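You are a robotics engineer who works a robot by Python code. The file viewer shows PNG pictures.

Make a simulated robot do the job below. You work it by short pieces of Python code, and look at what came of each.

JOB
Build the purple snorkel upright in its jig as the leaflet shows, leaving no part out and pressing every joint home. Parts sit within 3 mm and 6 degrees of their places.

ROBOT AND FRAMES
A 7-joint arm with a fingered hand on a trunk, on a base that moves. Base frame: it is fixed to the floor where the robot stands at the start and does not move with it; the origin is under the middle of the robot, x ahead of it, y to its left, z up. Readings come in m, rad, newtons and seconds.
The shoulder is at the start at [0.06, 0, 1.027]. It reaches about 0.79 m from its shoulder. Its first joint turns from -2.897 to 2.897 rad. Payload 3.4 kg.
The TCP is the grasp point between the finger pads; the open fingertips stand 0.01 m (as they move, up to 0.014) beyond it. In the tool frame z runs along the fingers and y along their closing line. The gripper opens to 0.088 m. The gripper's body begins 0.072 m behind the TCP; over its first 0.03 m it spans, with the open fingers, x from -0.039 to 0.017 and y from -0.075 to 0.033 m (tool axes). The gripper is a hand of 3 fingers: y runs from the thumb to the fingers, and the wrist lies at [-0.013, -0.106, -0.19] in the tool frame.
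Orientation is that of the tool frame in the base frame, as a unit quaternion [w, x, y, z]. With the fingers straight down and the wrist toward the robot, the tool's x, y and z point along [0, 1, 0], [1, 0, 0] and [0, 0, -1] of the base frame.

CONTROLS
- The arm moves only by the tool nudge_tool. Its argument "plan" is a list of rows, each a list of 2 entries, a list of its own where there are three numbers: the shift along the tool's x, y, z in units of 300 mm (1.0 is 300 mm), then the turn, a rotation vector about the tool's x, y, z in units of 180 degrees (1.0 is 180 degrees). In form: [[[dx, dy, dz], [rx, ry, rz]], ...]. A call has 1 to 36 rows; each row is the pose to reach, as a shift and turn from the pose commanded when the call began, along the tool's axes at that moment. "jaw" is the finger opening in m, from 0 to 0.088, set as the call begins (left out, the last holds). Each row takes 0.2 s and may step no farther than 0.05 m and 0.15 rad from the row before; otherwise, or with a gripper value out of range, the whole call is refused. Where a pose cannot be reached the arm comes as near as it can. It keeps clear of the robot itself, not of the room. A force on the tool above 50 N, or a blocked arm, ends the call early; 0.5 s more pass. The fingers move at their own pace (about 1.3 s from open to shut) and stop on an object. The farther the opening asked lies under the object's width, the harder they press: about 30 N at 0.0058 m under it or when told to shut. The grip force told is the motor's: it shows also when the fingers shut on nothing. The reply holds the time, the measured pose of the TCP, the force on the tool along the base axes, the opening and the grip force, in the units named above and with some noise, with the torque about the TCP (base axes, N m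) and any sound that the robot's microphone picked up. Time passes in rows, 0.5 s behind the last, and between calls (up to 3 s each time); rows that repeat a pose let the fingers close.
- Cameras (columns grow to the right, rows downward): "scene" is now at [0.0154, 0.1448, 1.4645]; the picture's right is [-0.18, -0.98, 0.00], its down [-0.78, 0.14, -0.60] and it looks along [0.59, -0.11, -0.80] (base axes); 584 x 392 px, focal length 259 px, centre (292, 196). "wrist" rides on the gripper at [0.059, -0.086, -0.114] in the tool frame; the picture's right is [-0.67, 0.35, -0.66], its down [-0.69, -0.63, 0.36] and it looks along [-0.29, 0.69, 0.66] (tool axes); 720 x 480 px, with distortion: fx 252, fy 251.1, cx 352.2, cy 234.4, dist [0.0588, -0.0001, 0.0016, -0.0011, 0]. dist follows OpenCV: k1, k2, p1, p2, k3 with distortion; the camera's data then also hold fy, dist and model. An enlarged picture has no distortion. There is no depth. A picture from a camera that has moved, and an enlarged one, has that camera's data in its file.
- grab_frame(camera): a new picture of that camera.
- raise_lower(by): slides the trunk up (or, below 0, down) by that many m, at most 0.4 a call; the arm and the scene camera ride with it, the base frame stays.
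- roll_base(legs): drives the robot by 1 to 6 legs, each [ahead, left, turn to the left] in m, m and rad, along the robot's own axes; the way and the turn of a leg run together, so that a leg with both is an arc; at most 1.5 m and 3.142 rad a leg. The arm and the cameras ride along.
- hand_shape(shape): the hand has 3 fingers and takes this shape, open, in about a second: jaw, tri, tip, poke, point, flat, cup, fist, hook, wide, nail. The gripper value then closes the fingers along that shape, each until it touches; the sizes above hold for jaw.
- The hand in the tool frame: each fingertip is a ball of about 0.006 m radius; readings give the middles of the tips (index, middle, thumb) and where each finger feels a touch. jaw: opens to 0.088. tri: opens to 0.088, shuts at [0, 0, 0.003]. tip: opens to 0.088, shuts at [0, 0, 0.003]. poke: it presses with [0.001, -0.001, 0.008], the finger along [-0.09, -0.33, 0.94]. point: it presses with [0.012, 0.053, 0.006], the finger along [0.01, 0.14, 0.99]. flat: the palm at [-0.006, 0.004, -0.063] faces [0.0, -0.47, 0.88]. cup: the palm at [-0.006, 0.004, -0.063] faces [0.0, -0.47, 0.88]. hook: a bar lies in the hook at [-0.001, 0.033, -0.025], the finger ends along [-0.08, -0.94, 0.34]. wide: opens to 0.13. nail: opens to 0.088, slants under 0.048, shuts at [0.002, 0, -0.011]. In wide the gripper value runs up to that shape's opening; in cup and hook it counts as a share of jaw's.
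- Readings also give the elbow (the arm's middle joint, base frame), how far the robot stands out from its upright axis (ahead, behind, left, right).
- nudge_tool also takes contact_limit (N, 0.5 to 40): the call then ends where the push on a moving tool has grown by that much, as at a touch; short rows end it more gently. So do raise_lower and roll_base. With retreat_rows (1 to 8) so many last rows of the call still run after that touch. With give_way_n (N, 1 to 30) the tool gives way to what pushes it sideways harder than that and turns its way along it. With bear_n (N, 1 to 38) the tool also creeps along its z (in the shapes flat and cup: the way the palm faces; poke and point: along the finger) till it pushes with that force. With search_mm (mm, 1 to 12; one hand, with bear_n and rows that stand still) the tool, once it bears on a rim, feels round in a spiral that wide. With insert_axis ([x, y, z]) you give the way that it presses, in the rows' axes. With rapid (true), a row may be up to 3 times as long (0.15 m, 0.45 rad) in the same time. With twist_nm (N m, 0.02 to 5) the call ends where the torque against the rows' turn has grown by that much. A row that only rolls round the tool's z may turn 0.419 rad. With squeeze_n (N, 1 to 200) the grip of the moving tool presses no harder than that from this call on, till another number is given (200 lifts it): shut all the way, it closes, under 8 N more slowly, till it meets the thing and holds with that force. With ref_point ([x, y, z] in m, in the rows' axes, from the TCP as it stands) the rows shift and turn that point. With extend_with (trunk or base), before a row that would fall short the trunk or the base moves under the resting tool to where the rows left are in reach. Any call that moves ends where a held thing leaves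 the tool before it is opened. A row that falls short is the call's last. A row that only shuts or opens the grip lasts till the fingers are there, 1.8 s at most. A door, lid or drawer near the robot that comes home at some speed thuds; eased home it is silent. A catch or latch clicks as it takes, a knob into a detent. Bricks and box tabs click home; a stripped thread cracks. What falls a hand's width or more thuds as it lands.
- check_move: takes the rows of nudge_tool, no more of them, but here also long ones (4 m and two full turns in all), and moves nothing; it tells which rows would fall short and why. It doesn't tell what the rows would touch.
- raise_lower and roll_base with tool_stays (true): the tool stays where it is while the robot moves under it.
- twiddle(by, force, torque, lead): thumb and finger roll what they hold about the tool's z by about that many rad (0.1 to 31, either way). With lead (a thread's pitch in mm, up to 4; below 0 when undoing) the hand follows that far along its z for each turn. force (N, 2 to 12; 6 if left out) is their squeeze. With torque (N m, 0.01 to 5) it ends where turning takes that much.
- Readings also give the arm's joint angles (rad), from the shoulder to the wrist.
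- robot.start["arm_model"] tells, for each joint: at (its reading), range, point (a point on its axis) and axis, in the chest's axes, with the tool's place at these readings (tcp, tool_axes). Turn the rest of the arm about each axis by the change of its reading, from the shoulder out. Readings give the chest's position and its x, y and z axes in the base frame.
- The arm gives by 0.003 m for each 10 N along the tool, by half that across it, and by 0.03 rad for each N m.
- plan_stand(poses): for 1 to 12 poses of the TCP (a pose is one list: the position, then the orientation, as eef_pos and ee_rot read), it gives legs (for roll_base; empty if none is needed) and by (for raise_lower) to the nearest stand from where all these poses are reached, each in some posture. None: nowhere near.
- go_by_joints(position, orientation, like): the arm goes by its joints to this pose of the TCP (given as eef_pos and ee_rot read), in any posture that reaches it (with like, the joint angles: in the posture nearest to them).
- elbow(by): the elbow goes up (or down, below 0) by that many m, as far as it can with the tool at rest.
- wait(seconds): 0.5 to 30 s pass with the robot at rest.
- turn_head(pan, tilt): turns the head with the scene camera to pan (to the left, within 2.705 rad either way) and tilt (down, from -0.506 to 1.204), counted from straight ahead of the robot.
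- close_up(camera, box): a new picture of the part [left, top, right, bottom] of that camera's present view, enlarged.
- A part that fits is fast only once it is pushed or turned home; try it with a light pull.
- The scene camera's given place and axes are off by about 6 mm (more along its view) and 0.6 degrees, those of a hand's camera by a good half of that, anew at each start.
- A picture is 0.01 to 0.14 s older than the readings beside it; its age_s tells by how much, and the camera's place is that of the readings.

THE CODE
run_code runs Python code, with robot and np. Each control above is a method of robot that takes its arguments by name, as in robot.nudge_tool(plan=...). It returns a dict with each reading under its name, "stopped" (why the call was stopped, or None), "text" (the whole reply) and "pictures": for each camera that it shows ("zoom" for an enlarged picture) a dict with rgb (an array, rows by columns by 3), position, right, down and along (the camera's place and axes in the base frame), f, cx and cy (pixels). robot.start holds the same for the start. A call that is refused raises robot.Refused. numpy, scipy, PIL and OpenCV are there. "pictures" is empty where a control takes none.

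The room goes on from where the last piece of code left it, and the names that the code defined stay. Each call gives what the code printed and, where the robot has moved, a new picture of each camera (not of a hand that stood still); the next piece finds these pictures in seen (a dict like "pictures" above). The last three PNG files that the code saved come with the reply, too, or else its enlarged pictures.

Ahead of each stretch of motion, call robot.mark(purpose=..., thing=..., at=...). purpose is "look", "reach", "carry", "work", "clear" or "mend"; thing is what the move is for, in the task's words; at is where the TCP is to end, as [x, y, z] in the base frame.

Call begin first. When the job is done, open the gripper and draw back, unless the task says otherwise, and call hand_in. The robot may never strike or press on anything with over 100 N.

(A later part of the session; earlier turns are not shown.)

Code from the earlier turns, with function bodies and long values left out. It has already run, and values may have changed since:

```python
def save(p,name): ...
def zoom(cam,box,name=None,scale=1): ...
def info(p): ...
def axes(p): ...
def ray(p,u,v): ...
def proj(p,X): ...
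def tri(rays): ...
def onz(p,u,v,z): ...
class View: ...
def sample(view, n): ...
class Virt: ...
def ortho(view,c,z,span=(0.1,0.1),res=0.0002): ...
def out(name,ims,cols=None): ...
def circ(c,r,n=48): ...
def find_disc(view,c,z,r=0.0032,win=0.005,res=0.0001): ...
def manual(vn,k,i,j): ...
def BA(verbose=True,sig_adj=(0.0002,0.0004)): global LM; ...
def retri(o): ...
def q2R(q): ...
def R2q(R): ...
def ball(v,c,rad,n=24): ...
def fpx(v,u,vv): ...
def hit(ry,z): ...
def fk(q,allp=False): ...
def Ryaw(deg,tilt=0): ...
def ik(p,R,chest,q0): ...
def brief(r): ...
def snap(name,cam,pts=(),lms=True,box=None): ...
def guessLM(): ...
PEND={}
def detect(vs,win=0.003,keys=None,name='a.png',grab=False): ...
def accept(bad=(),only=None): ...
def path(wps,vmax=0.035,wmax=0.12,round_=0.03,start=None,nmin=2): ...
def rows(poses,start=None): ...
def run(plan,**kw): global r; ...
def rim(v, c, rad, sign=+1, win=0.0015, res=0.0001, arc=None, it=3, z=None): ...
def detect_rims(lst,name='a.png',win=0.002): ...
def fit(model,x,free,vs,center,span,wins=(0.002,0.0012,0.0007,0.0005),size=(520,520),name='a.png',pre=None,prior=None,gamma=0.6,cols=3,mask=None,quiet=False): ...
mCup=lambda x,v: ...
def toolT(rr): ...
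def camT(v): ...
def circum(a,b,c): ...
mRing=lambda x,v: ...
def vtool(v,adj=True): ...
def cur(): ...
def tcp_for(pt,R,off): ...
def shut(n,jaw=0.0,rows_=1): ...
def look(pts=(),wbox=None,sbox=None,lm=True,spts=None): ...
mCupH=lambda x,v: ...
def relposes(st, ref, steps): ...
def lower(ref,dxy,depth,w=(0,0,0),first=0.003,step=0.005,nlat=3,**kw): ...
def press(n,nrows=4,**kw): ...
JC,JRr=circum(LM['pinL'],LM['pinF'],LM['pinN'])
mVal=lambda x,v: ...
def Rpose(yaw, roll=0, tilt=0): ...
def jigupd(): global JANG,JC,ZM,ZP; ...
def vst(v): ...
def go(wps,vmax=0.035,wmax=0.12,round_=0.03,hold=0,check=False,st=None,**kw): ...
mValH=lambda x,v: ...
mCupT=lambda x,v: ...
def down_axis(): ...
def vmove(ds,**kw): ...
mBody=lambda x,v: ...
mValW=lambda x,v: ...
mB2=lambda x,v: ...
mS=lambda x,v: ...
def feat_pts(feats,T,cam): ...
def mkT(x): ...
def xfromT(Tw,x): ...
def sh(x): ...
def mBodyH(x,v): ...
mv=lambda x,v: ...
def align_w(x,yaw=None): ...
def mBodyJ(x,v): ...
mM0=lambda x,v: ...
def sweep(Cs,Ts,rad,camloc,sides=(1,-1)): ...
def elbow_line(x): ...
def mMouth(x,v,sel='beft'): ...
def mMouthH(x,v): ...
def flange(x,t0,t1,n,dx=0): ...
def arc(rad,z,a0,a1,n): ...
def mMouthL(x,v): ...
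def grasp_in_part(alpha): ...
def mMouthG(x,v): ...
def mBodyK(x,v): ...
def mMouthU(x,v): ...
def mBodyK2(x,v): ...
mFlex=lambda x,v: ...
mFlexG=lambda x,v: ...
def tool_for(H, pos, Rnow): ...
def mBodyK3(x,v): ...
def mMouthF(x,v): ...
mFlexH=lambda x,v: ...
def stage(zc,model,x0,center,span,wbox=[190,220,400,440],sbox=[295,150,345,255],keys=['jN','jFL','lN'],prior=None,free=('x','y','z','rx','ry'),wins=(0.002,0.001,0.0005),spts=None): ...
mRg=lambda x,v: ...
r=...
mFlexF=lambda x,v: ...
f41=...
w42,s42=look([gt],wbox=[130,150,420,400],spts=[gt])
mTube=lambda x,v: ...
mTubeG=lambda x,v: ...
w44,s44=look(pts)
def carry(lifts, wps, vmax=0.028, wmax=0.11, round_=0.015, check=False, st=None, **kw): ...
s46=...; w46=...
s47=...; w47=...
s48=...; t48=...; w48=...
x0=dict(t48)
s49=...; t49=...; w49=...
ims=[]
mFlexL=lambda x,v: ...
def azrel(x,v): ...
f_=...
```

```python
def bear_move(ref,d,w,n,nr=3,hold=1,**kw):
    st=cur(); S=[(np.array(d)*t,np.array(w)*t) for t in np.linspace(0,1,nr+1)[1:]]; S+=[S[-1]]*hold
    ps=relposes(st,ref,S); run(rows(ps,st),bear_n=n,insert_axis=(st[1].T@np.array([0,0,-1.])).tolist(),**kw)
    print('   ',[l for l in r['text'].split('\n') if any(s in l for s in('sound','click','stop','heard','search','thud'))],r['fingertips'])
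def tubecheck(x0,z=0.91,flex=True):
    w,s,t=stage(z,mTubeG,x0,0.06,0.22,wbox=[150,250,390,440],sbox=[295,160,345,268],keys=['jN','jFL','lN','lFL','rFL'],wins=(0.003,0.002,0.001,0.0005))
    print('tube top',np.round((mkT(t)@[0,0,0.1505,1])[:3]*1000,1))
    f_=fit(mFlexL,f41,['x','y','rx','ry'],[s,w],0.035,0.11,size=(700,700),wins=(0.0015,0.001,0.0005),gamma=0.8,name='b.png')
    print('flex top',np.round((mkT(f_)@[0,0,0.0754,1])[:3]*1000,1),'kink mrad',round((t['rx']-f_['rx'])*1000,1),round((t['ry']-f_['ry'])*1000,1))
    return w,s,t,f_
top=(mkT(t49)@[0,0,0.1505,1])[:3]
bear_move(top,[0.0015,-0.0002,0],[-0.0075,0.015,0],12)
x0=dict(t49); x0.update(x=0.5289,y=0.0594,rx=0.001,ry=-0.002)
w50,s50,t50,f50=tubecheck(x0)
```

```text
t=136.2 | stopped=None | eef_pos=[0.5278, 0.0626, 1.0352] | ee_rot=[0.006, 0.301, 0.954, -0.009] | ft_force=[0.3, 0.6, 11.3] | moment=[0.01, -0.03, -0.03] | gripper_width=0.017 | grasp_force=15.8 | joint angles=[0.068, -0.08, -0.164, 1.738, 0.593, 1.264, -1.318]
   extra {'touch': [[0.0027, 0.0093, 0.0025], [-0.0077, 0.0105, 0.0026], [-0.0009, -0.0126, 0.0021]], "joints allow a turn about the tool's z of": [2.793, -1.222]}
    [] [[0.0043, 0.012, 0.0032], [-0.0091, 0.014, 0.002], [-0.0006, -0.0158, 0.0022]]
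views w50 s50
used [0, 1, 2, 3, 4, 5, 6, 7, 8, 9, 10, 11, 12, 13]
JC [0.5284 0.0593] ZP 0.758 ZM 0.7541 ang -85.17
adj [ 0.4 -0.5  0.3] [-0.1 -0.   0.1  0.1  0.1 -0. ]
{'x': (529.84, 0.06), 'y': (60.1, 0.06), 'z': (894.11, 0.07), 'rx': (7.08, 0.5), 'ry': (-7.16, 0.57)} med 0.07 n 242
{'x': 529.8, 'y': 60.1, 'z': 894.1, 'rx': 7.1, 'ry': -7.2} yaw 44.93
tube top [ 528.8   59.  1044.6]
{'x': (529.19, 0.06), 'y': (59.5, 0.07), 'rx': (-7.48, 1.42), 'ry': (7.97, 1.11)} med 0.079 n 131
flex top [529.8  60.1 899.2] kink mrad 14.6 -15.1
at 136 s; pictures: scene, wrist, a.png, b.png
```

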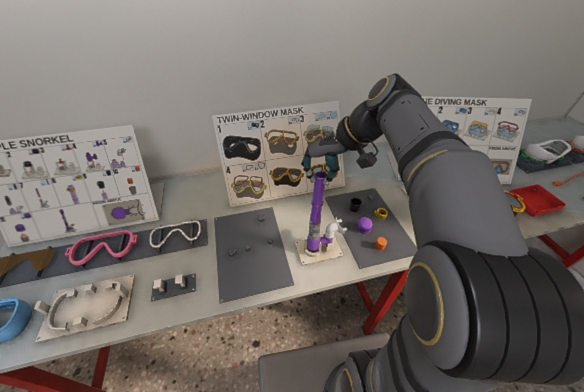

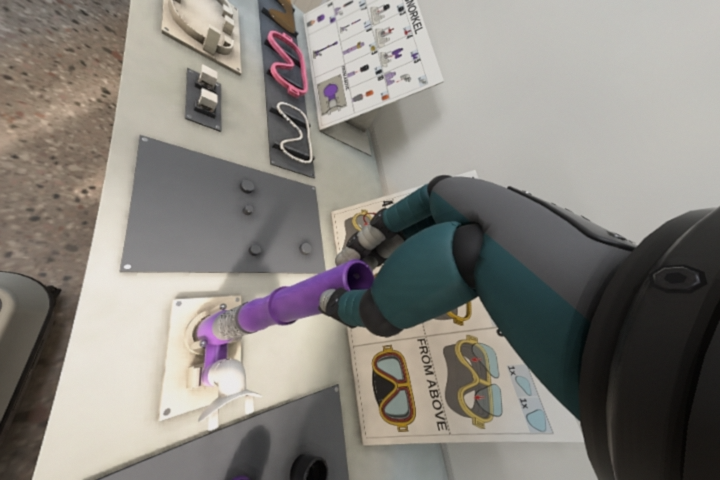

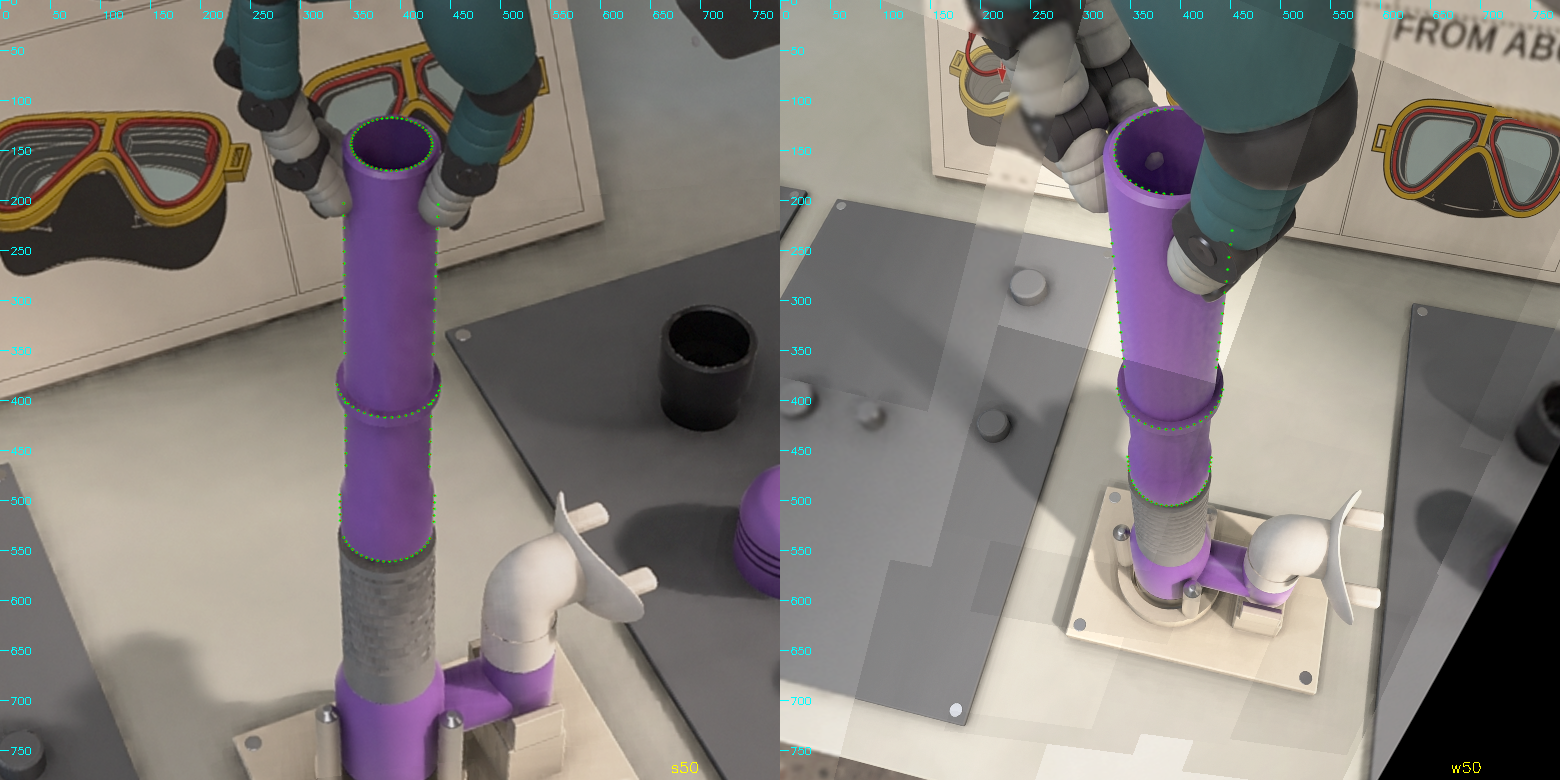

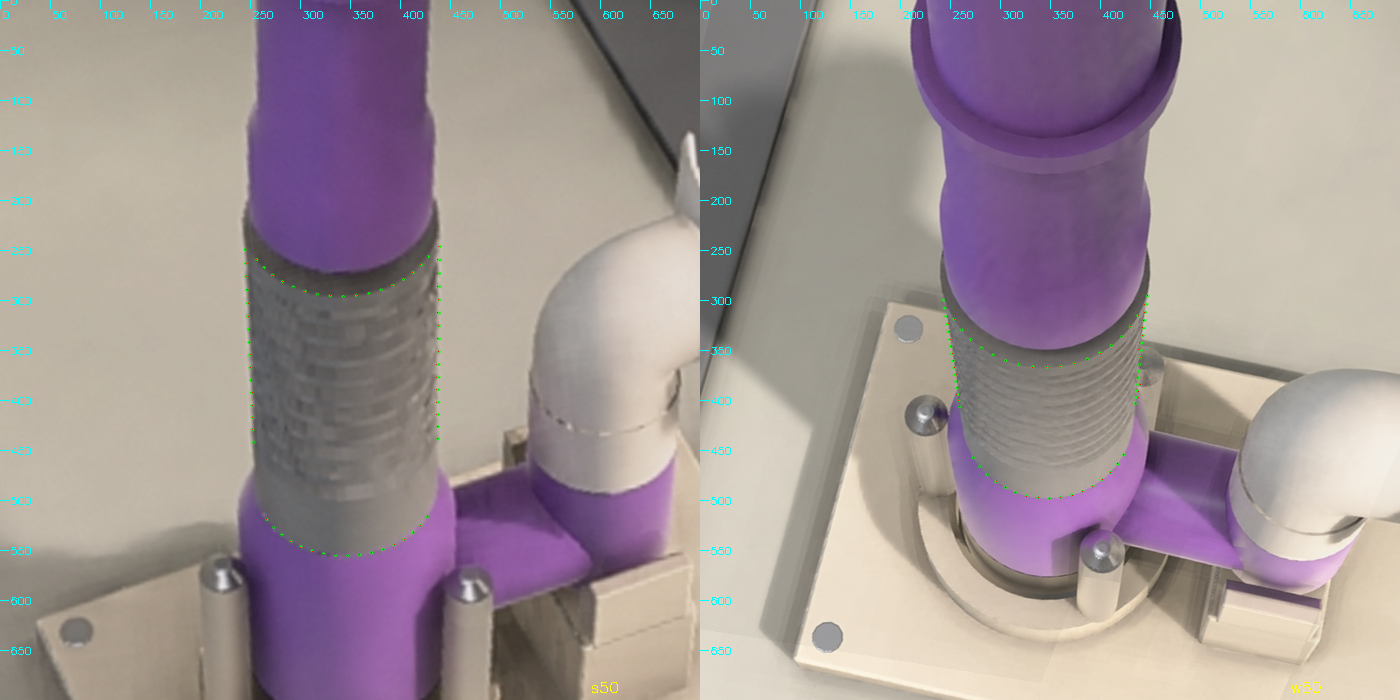

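```python
top=(mkT(t50)@[0,0,0.1505,1])[:3]
bear_move(top,[0.003,0.003,0],[-0.008,0.006,0],14,nr=4,hold=1)
x0=dict(t50); x0.update(x=0.5306,y=0.0609,rx=-0.007,ry=0.007)
w51,s51,t51,f51=tubecheck(x0)
```

```text
t=137.4 | stopped=None | eef_pos=[0.5303, 0.0645, 1.0347] | ee_rot=[0.006, 0.302, 0.953, -0.014] | ft_force=[0.1, 0.0, 13.8] | moment=[-0.02, 0.02, -0.03] | gripper_width=0.0164 | grasp_force=15.7 | joint angles=[0.061, -0.07, -0.157, 1.728, 0.585, 1.257, -1.304]
   extra {'touch': [[0.0034, 0.009, 0.0035], [-0.0083, 0.011, 0.0019], [-0.0007, -0.0132, 0.0017]], "joints allow a turn about the tool's z of": [2.793, -1.222]}
    [] [[0.0043, 0.012, 0.0032], [-0.0091, 0.014, 0.002], [-0.0006, -0.0158, 0.0022]]
views w51 s51
used [0, 1, 2, 4, 5, 6, 7, 8, 9, 10, 11, 13]
JC [0.5284 0.0593] ZP 0.758 ZM 0.7541 ang -85.18
adj [-0.4 -0.6 -1.8] [-0.   0.   0.   0.1  0.1  0.1]
{'x': (529.94, 0.06), 'y': (60.22, 0.05), 'z': (893.76, 0.07), 'rx': (-8.97, 0.48), 'ry': (14.32, 0.56)} med 0.064 n 242
{'x': 529.9, 'y': 60.2, 'z': 893.8, 'rx': -9.0, 'ry': 14.3} yaw 44.93
tube top [ 532.1   61.6 1044.2]
{'x': (529.24, 0.06), 'y': (59.53, 0.06), 'rx': (-9.56, 1.45), 'ry': (9.19, 1.11)} med 0.077 n 130
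flex top [529.9  60.3 899.2] kink mrad 0.6 5.1
at 137 s; pictures: scene, wrist, a.png, b.png
```

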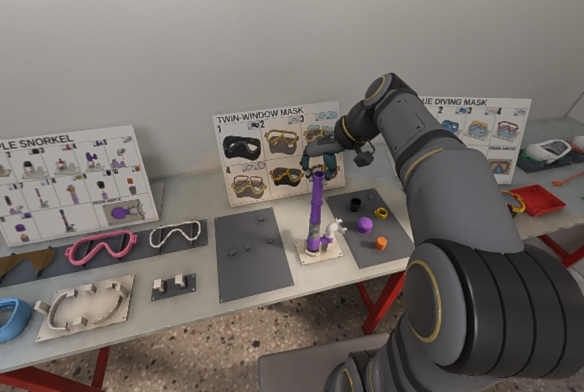

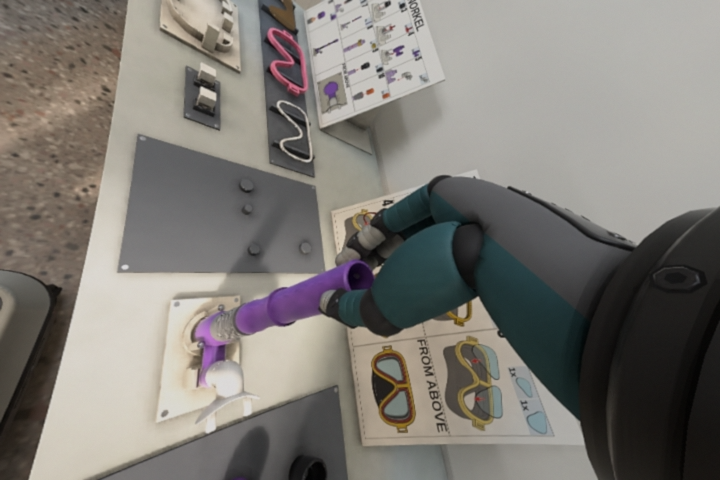

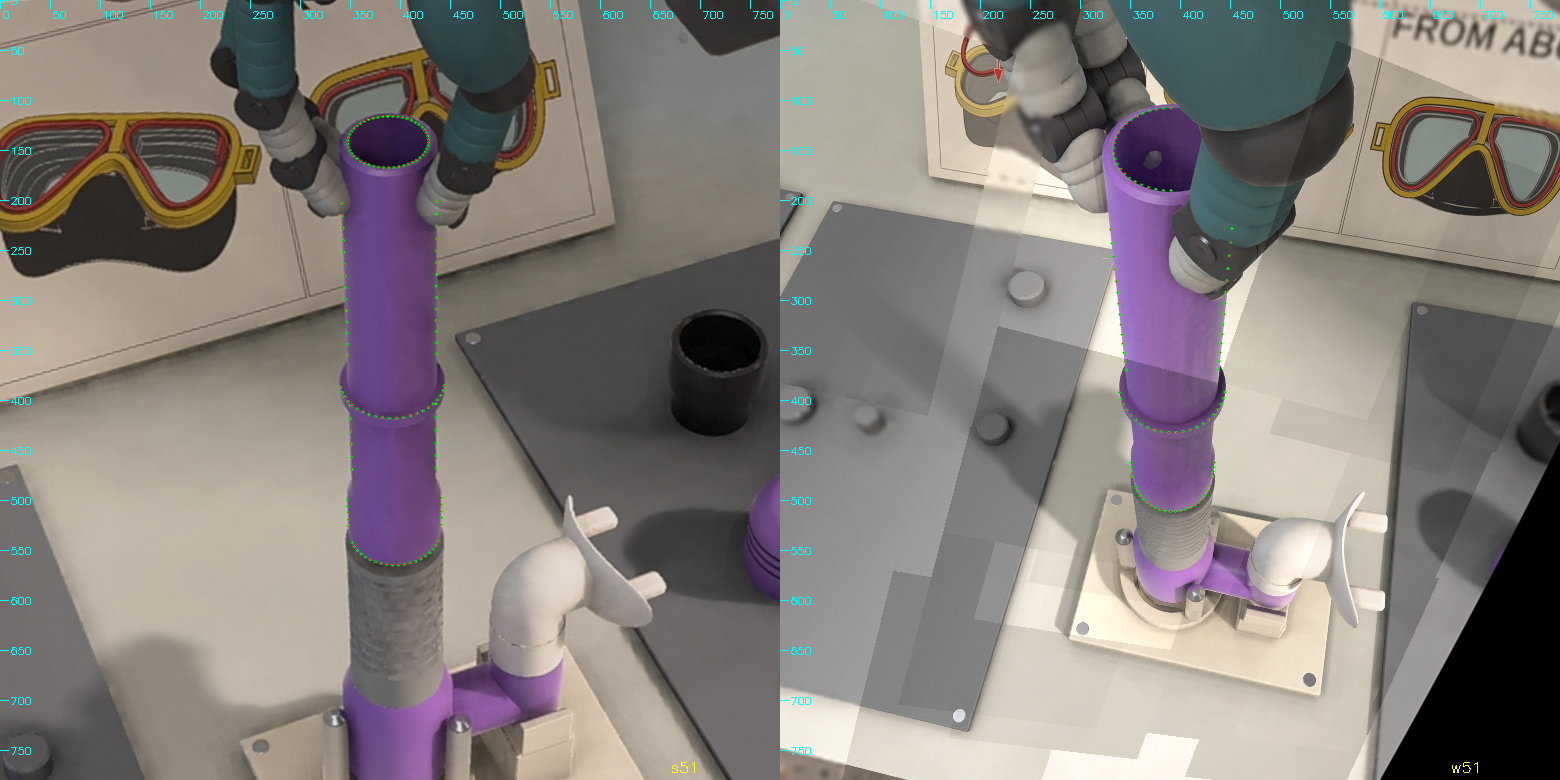

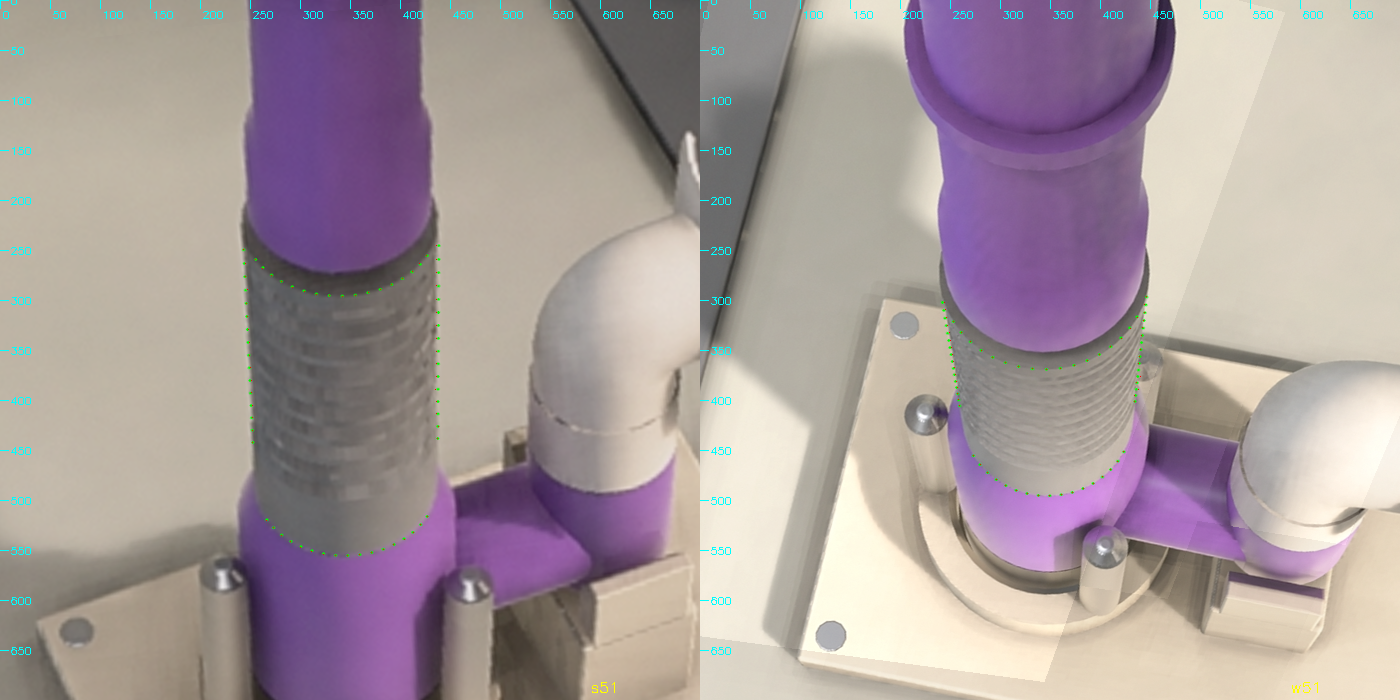

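```python
press(24,nrows=6,insert_axis=down_axis(),squeeze_n=21); print(r['fingertips'])
x0=dict(t51); x0.update(z=0.891)
w52,s52,t52,f52=tubecheck(x0)
```

```text
t=139.0 | stopped=None | eef_pos=[0.5298, 0.0655, 1.0295] | ee_rot=[0.008, 0.302, 0.953, -0.012] | ft_force=[-0.2, 0.4, 19.7] | moment=[-0.05, -0.07, -0.04] | gripper_width=0.0154 | grasp_force=20.9 | joint angles=[0.061, -0.073, -0.157, 1.751, 0.588, 1.237, -1.318]
   extra {'mean force': [-0.03, -0.05, 16.93], 'touch': [[0.0048, 0.0067, 0.0031], [-0.0087, 0.0125, 0.0033], [-0.0022, -0.0112, 0.002]], "joints allow a turn about the tool's z of": [2.967, -1.222], 'heard': 'snap'}
   moved mm [-0.1  0.1 -7.3]
    ['mean force: [-0.03, -0.05, 16.93]', 'touch: [[0.0048, 0.0067, 0.0031], [-0.0087, 0.0125, 0.0033], [-0.0022, -0.0112, 0.002]]', "joints allow a turn about the tool's z of: [2.967, -1.222]", 'heard: snap']
[[0.0082, 0.0095, 0.0029], [-0.0094, 0.0164, 0.0031], [-0.0014, -0.0142, 0.0012]]
views w52 s52
used [0, 1, 2, 3, 4, 5, 6, 7, 8, 9, 10, 11, 12, 13]
JC [0.5284 0.0593] ZP 0.758 ZM 0.754 ang -85.18
adj [-0.4 -0.4 -0.3] [-0.1 -0.   0.1 -0.   0.1 -0. ]
{'x': (529.62, 0.06), 'y': (60.4, 0.05), 'z': (889.72, 0.07), 'rx': (-18.66, 0.45), 'ry': (30.12, 0.59)} med 0.063 n 241
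{'x': 529.6, 'y': 60.4, 'z': 889.7, 'rx': -18.7, 'ry': 30.1} yaw 44.93
tube top [ 534.2   63.2 1040.1]
{'x': (529.16, 0.06), 'y': (59.68, 0.07), 'rx': (-11.02, 1.43), 'ry': (9.78, 1.1)} med 0.089 n 132
flex top [529.9  60.5 899.2] kink mrad -7.6 20.3
at 139 s; pictures: scene, wrist, a.png, b.png
```

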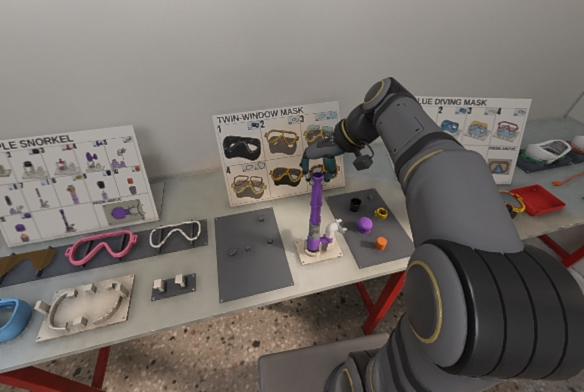

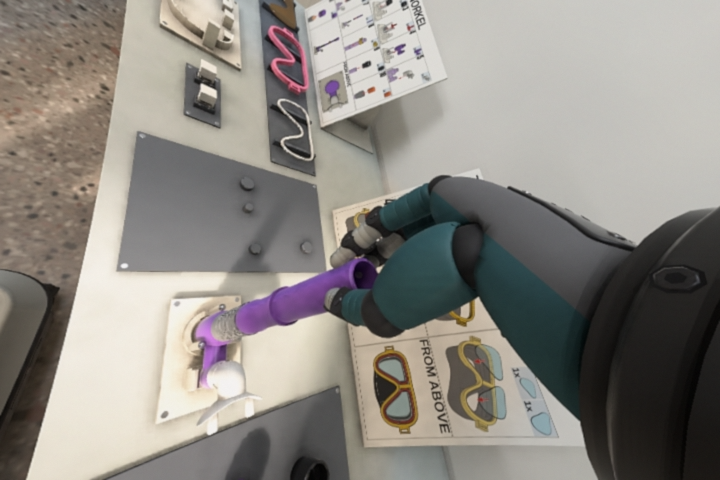

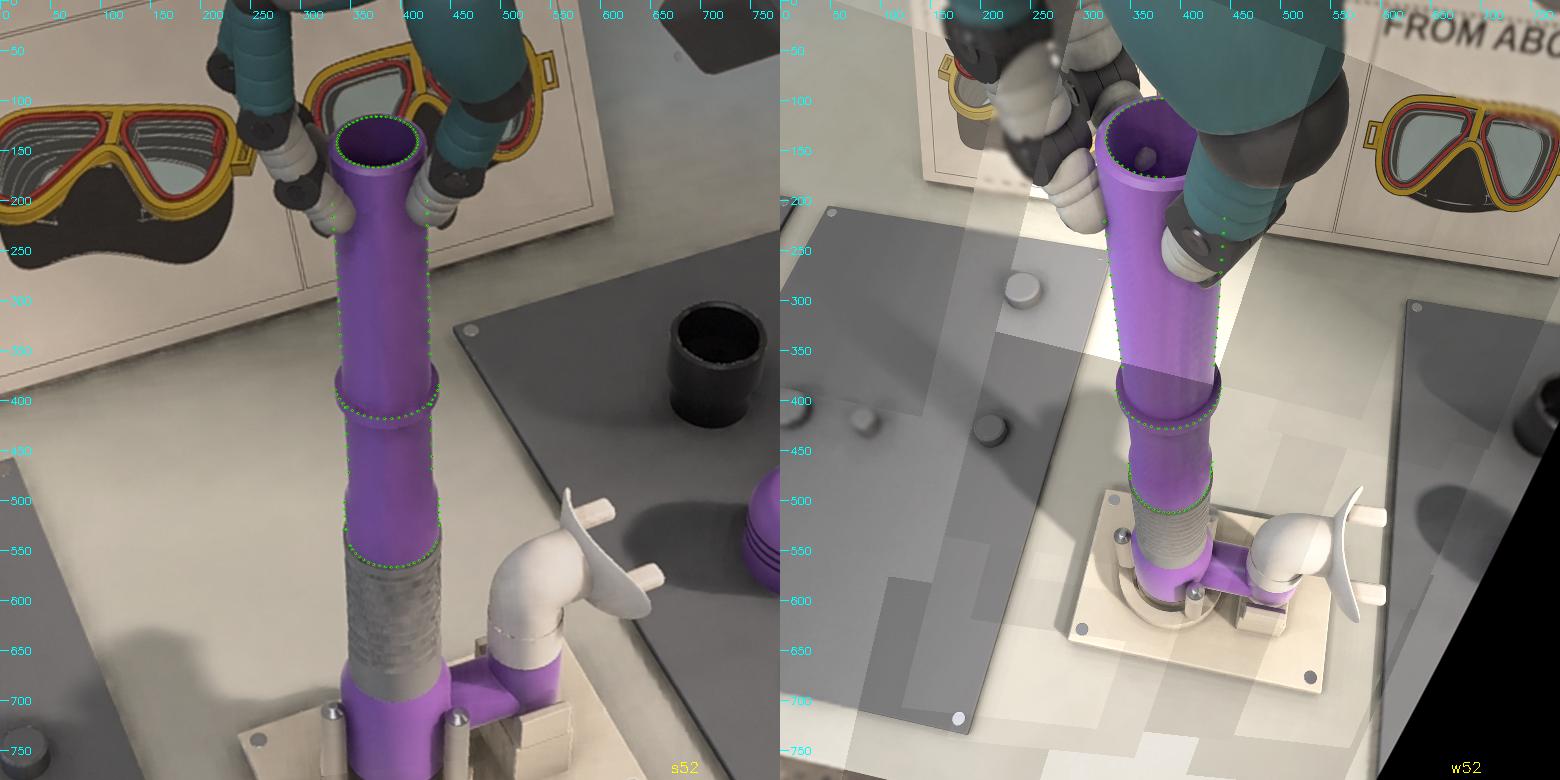

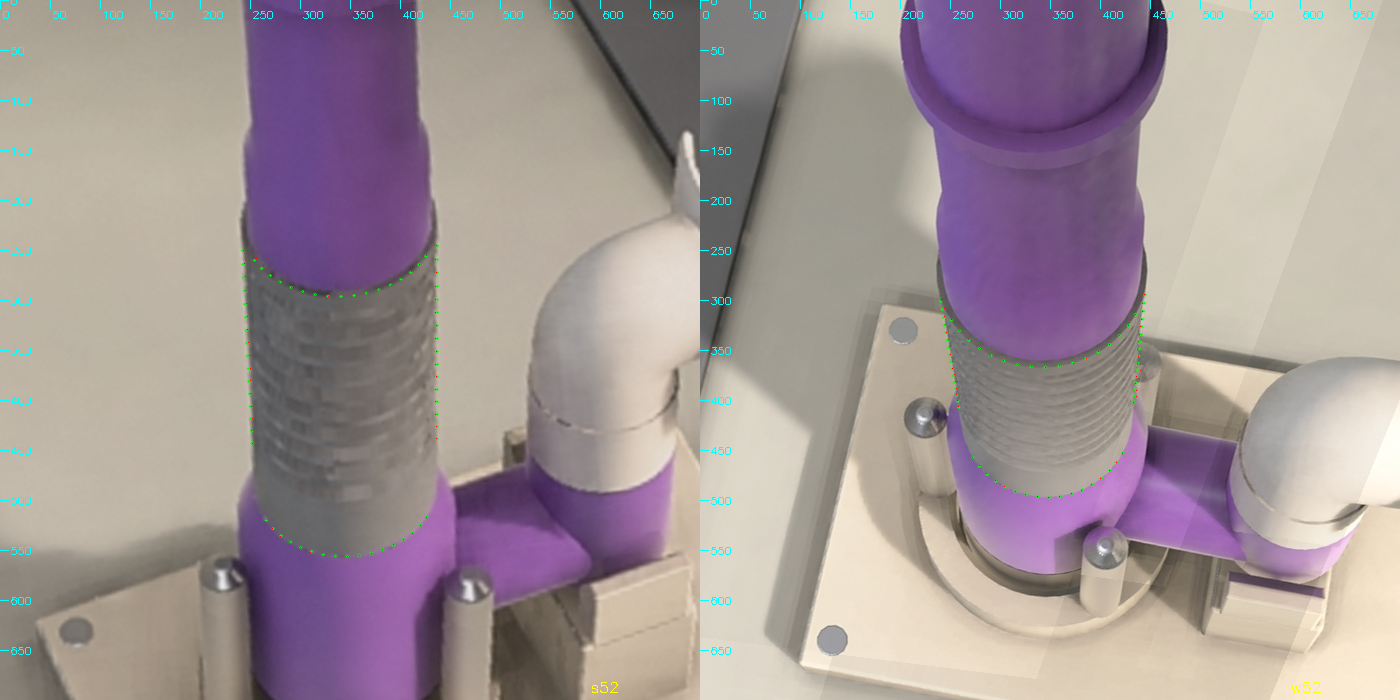

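```python
top=(mkT(t52)@[0,0,0.1505,1])[:3]
bear_move(top,[-0.004,-0.003,0],[0.008,-0.008,0],3,nr=4,hold=2,squeeze_n=11)
x0=dict(t52); x0.update(x=0.529,y=0.0597,rx=-0.005,ry=0.008)
w53,s53,t53,f53=tubecheck(x0)
```

```text
t=140.4 | stopped=None | eef_pos=[0.5262, 0.0615, 1.0294] | ee_rot=[0.007, 0.301, 0.954, -0.009] | ft_force=[0.5, -0.2, 3.5] | moment=[0.03, -0.06, 0.01] | gripper_width=0.0166 | grasp_force=11.1 | joint angles=[0.068, -0.08, -0.166, 1.752, 0.595, 1.253, -1.326]
   extra {'mean force': [-0.25, 0.51, 3.21], 'touch': [[0.0042, 0.0087, 0.003], [-0.0079, 0.0129, 0.0033], [-0.0027, -0.0114, 0.0027]], "joints allow a turn about the tool's z of": [2.967, -1.222]}
    [] [[0.0062, 0.0103, 0.0032], [-0.009, 0.0171, 0.0024], [-0.0021, -0.0149, 0.0022]]
views w53 s53
used [0, 1, 2, 3, 4, 5, 6, 7, 8, 9, 10, 11, 12, 13]
JC [0.5284 0.0593] ZP 0.7579 ZM 0.754 ang -85.18
adj [ 0.1 -0.5 -0.7] [ 0.  -0.   0.1  0.   0.   0.1]
{'x': (529.13, 0.06), 'y': (58.92, 0.05), 'z': (889.97, 0.07), 'rx': (-1.47, 0.46), 'ry': (17.71, 0.58)} med 0.071 n 239
{'x': 529.1, 'y': 58.9, 'z': 890.0, 'rx': -1.5, 'ry': 17.7} yaw 44.93
tube top [ 531.8   59.1 1040.4]
{'x': (529.1, 0.06), 'y': (59.07, 0.07), 'rx': (2.58, 1.39), 'ry': (4.63, 1.2)} med 0.096 n 132
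flex top [529.4  58.9 899.2] kink mrad -4.0 13.1
at 140 s; pictures: scene, wrist, a.png, b.png
```

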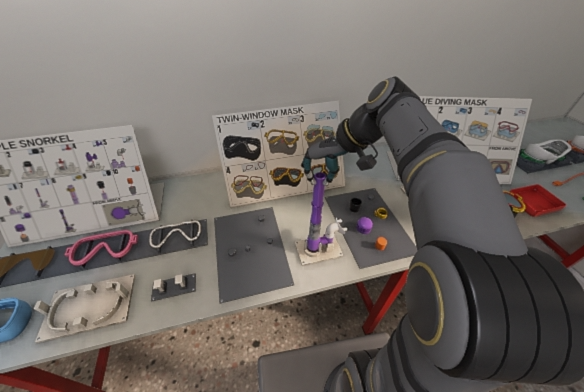

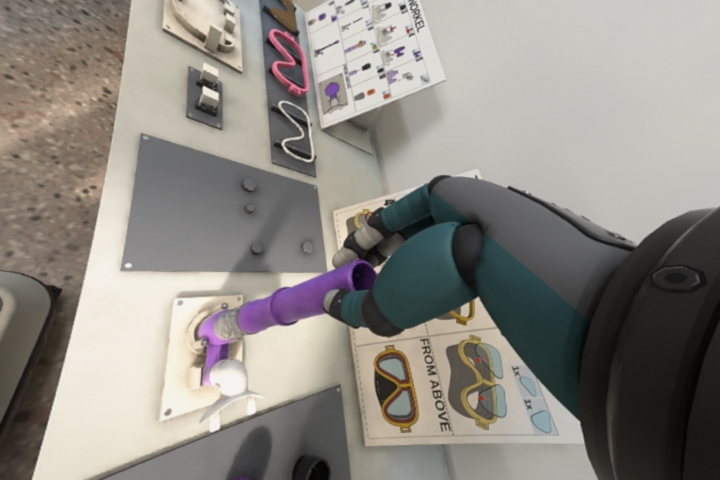

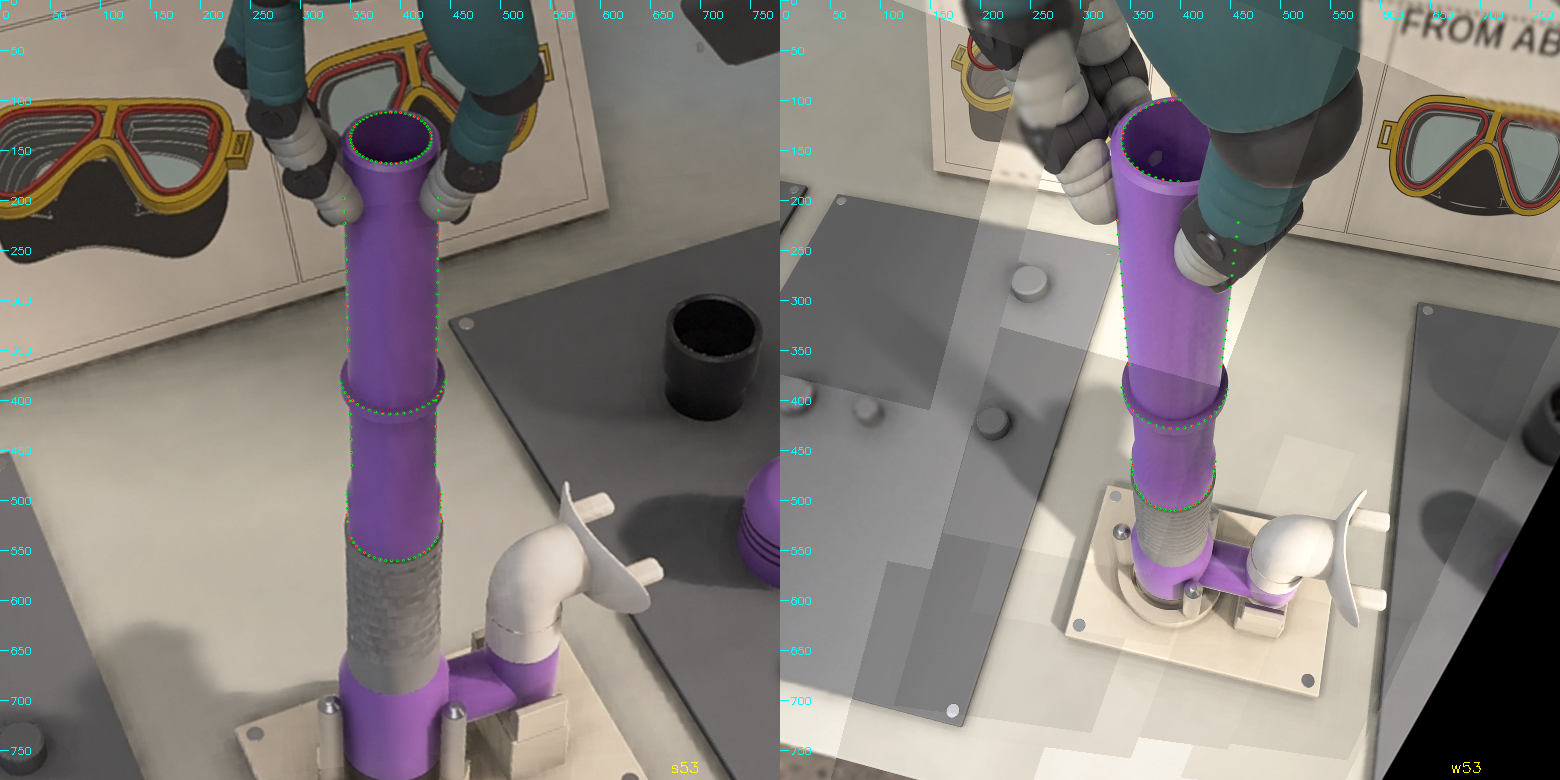

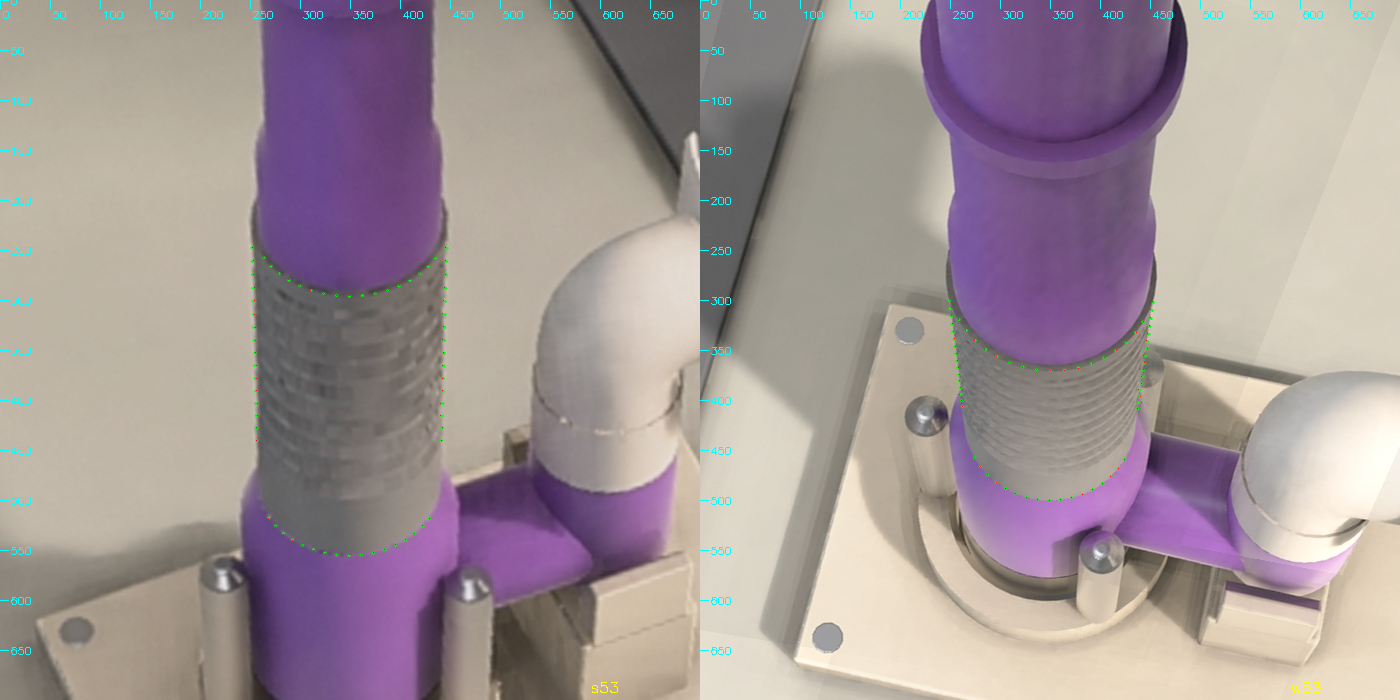

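```python
robot.mark(purpose='clear',thing='purple tube',at=[0.526,0.0615,1.033])
vmove([0.0005,0.001,0.002,0.003],jaw=0.042)
x0=dict(t53); x0.update(x=0.5287,y=0.059,rx=-0.002,ry=0.01)
w54,s54,t54,f54=tubecheck(x0)
```

```text
t=142.6 | stopped=None | eef_pos=[0.5268, 0.061, 1.0309] | ee_rot=[0.004, 0.302, 0.953, -0.01] | ft_force=[1.0, -0.3, 0.6] | moment=[0.02, 0.03, 0.03] | gripper_width=0.0411 | grasp_force=0.1 | joint angles=[0.068, -0.08, -0.166, 1.747, 0.595, 1.258, -1.323]
   extra {"joints allow a turn about the tool's z of": [2.793, -1.222]}
   moved mm [ 0.5 -1.3 -0.3] tips [[0.0054, 0.0264, 0.0036], [-0.0077, 0.0269, 0.0039], [0.0, -0.0271, 0.0024]]
views w54 s54
used [0, 1, 2, 3, 4, 5, 6, 7, 8, 9, 10, 11, 12, 13]
JC [0.5284 0.0593] ZP 0.7579 ZM 0.754 ang -85.18
adj [-0.3  0.4  0.6] [ 0.  -0.   0.1  0.   0.   0. ]
{'x': (528.59, 0.06), 'y': (59.11, 0.05), 'z': (889.99, 0.06), 'rx': (-3.46, 0.44), 'ry': (13.34, 0.5)} med 0.057 n 241
{'x': 528.6, 'y': 59.1, 'z': 890.0, 'rx': -3.5, 'ry': 13.3} yaw 44.93
tube top [ 530.6   59.6 1040.5]
{'x': (528.82, 0.06), 'y': (59.05, 0.06), 'rx': (-0.7, 1.33), 'ry': (0.54, 1.14)} med 0.075 n 131
flex top [528.9  59.1 899.2] kink mrad -2.8 12.8
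at 143 s; pictures: scene, wrist, a.png, b.png
```

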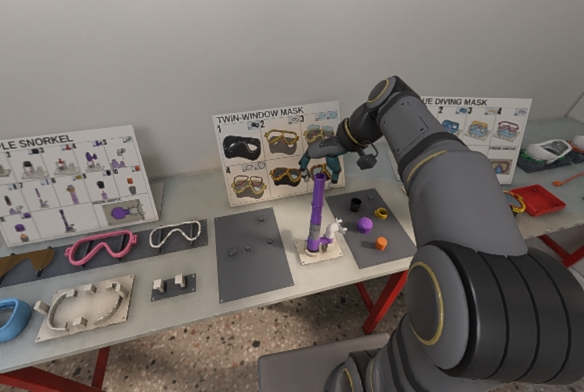

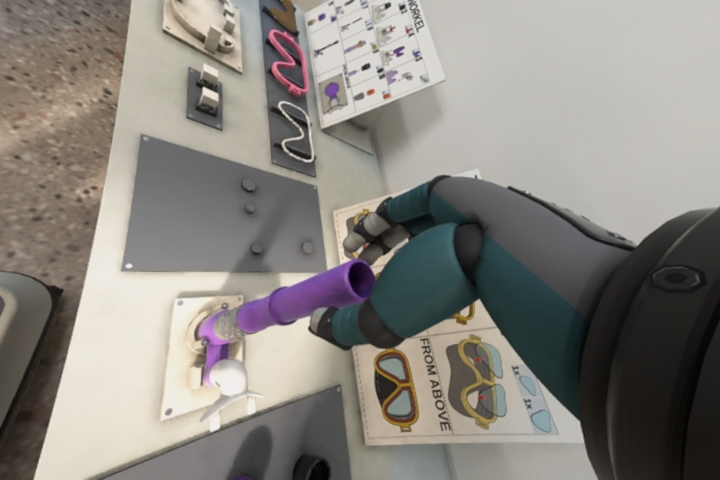

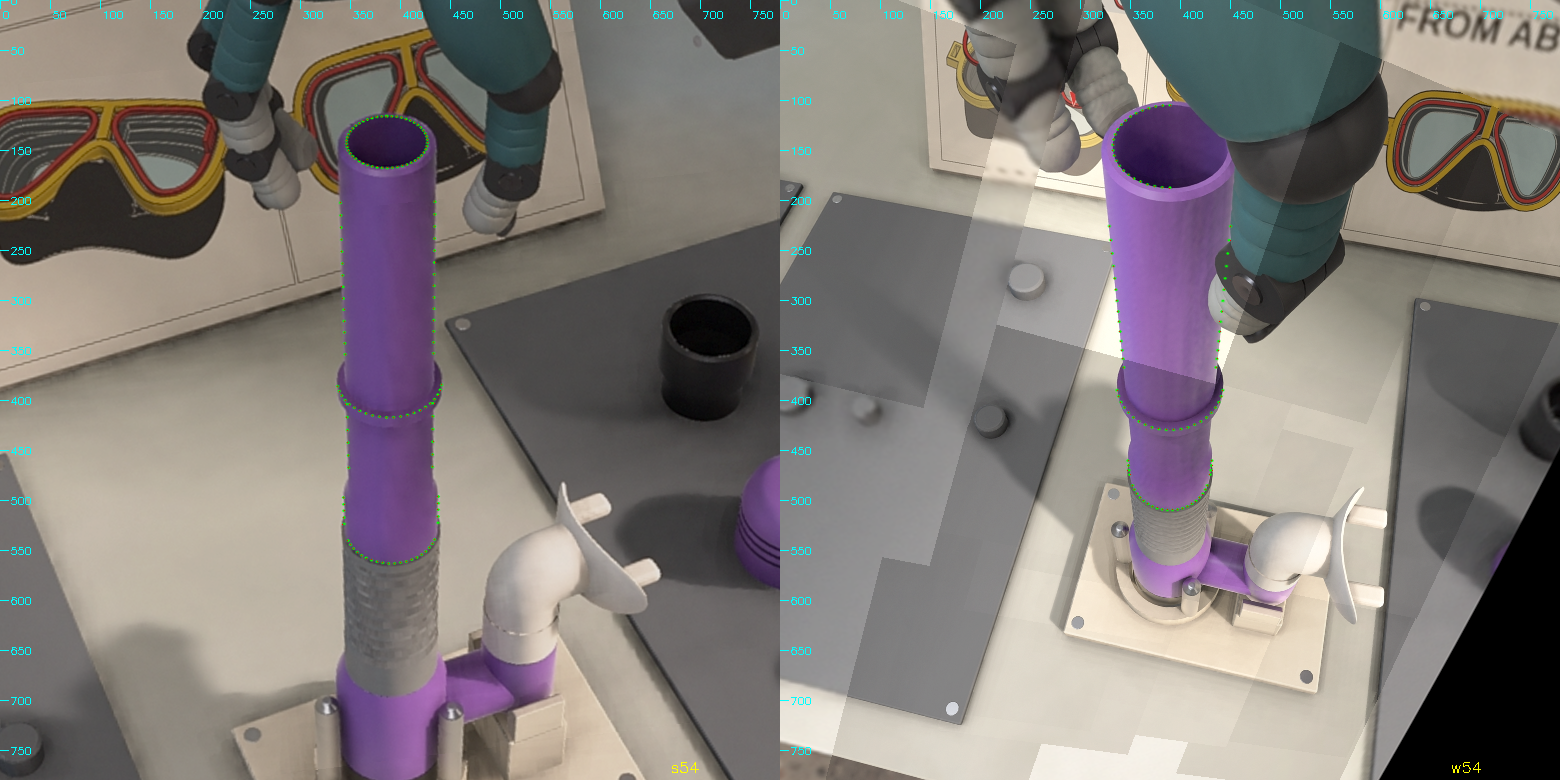

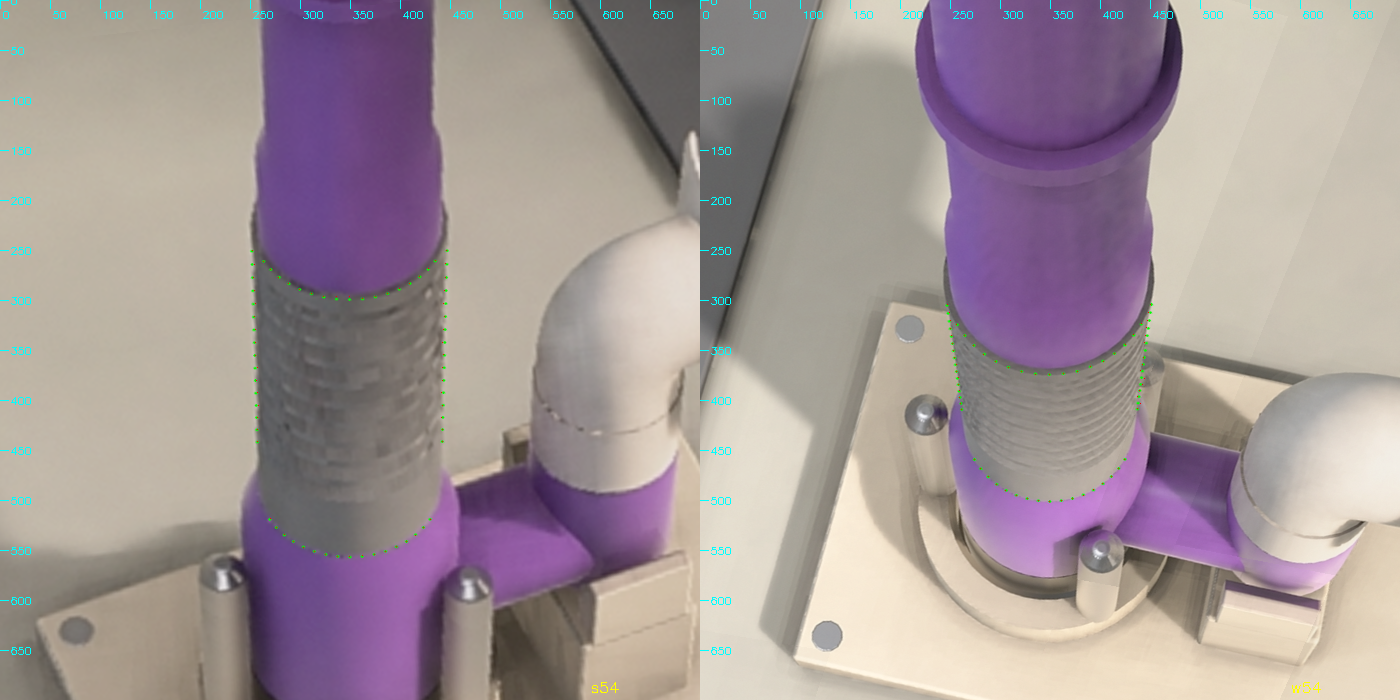

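```python
s54.cover([335,185,400,262]); w54.cover([230,420,345,480])
detect([w44],keys=['rFL','pFL','qFL'],name='b.png',grab=False); print({i:(v[1],round(v[3]*1000,1),round(v[4]*1000,2)) for i,v in PEND.items()})
ims=[]
for v in (s54,w44,w42):
    ims.append(Virt(v,[0.6243,-0.194,0.762],0.075,(520,520)).show(gamma=0.7,grid=50))
for v in (s54,w44,w42):
    ims.append(Virt(v,[0.663,-0.117,0.775],0.075,(520,520)).show(gamma=0.5,grid=50))
out('a.png',ims,3)
```

```text
{0: ('pFL', np.float64(1.3), np.float64(2.82)), 1: ('rFL', np.float64(1.2), np.float64(3.12))}
at 143 s; pictures: b.png, a.png
```

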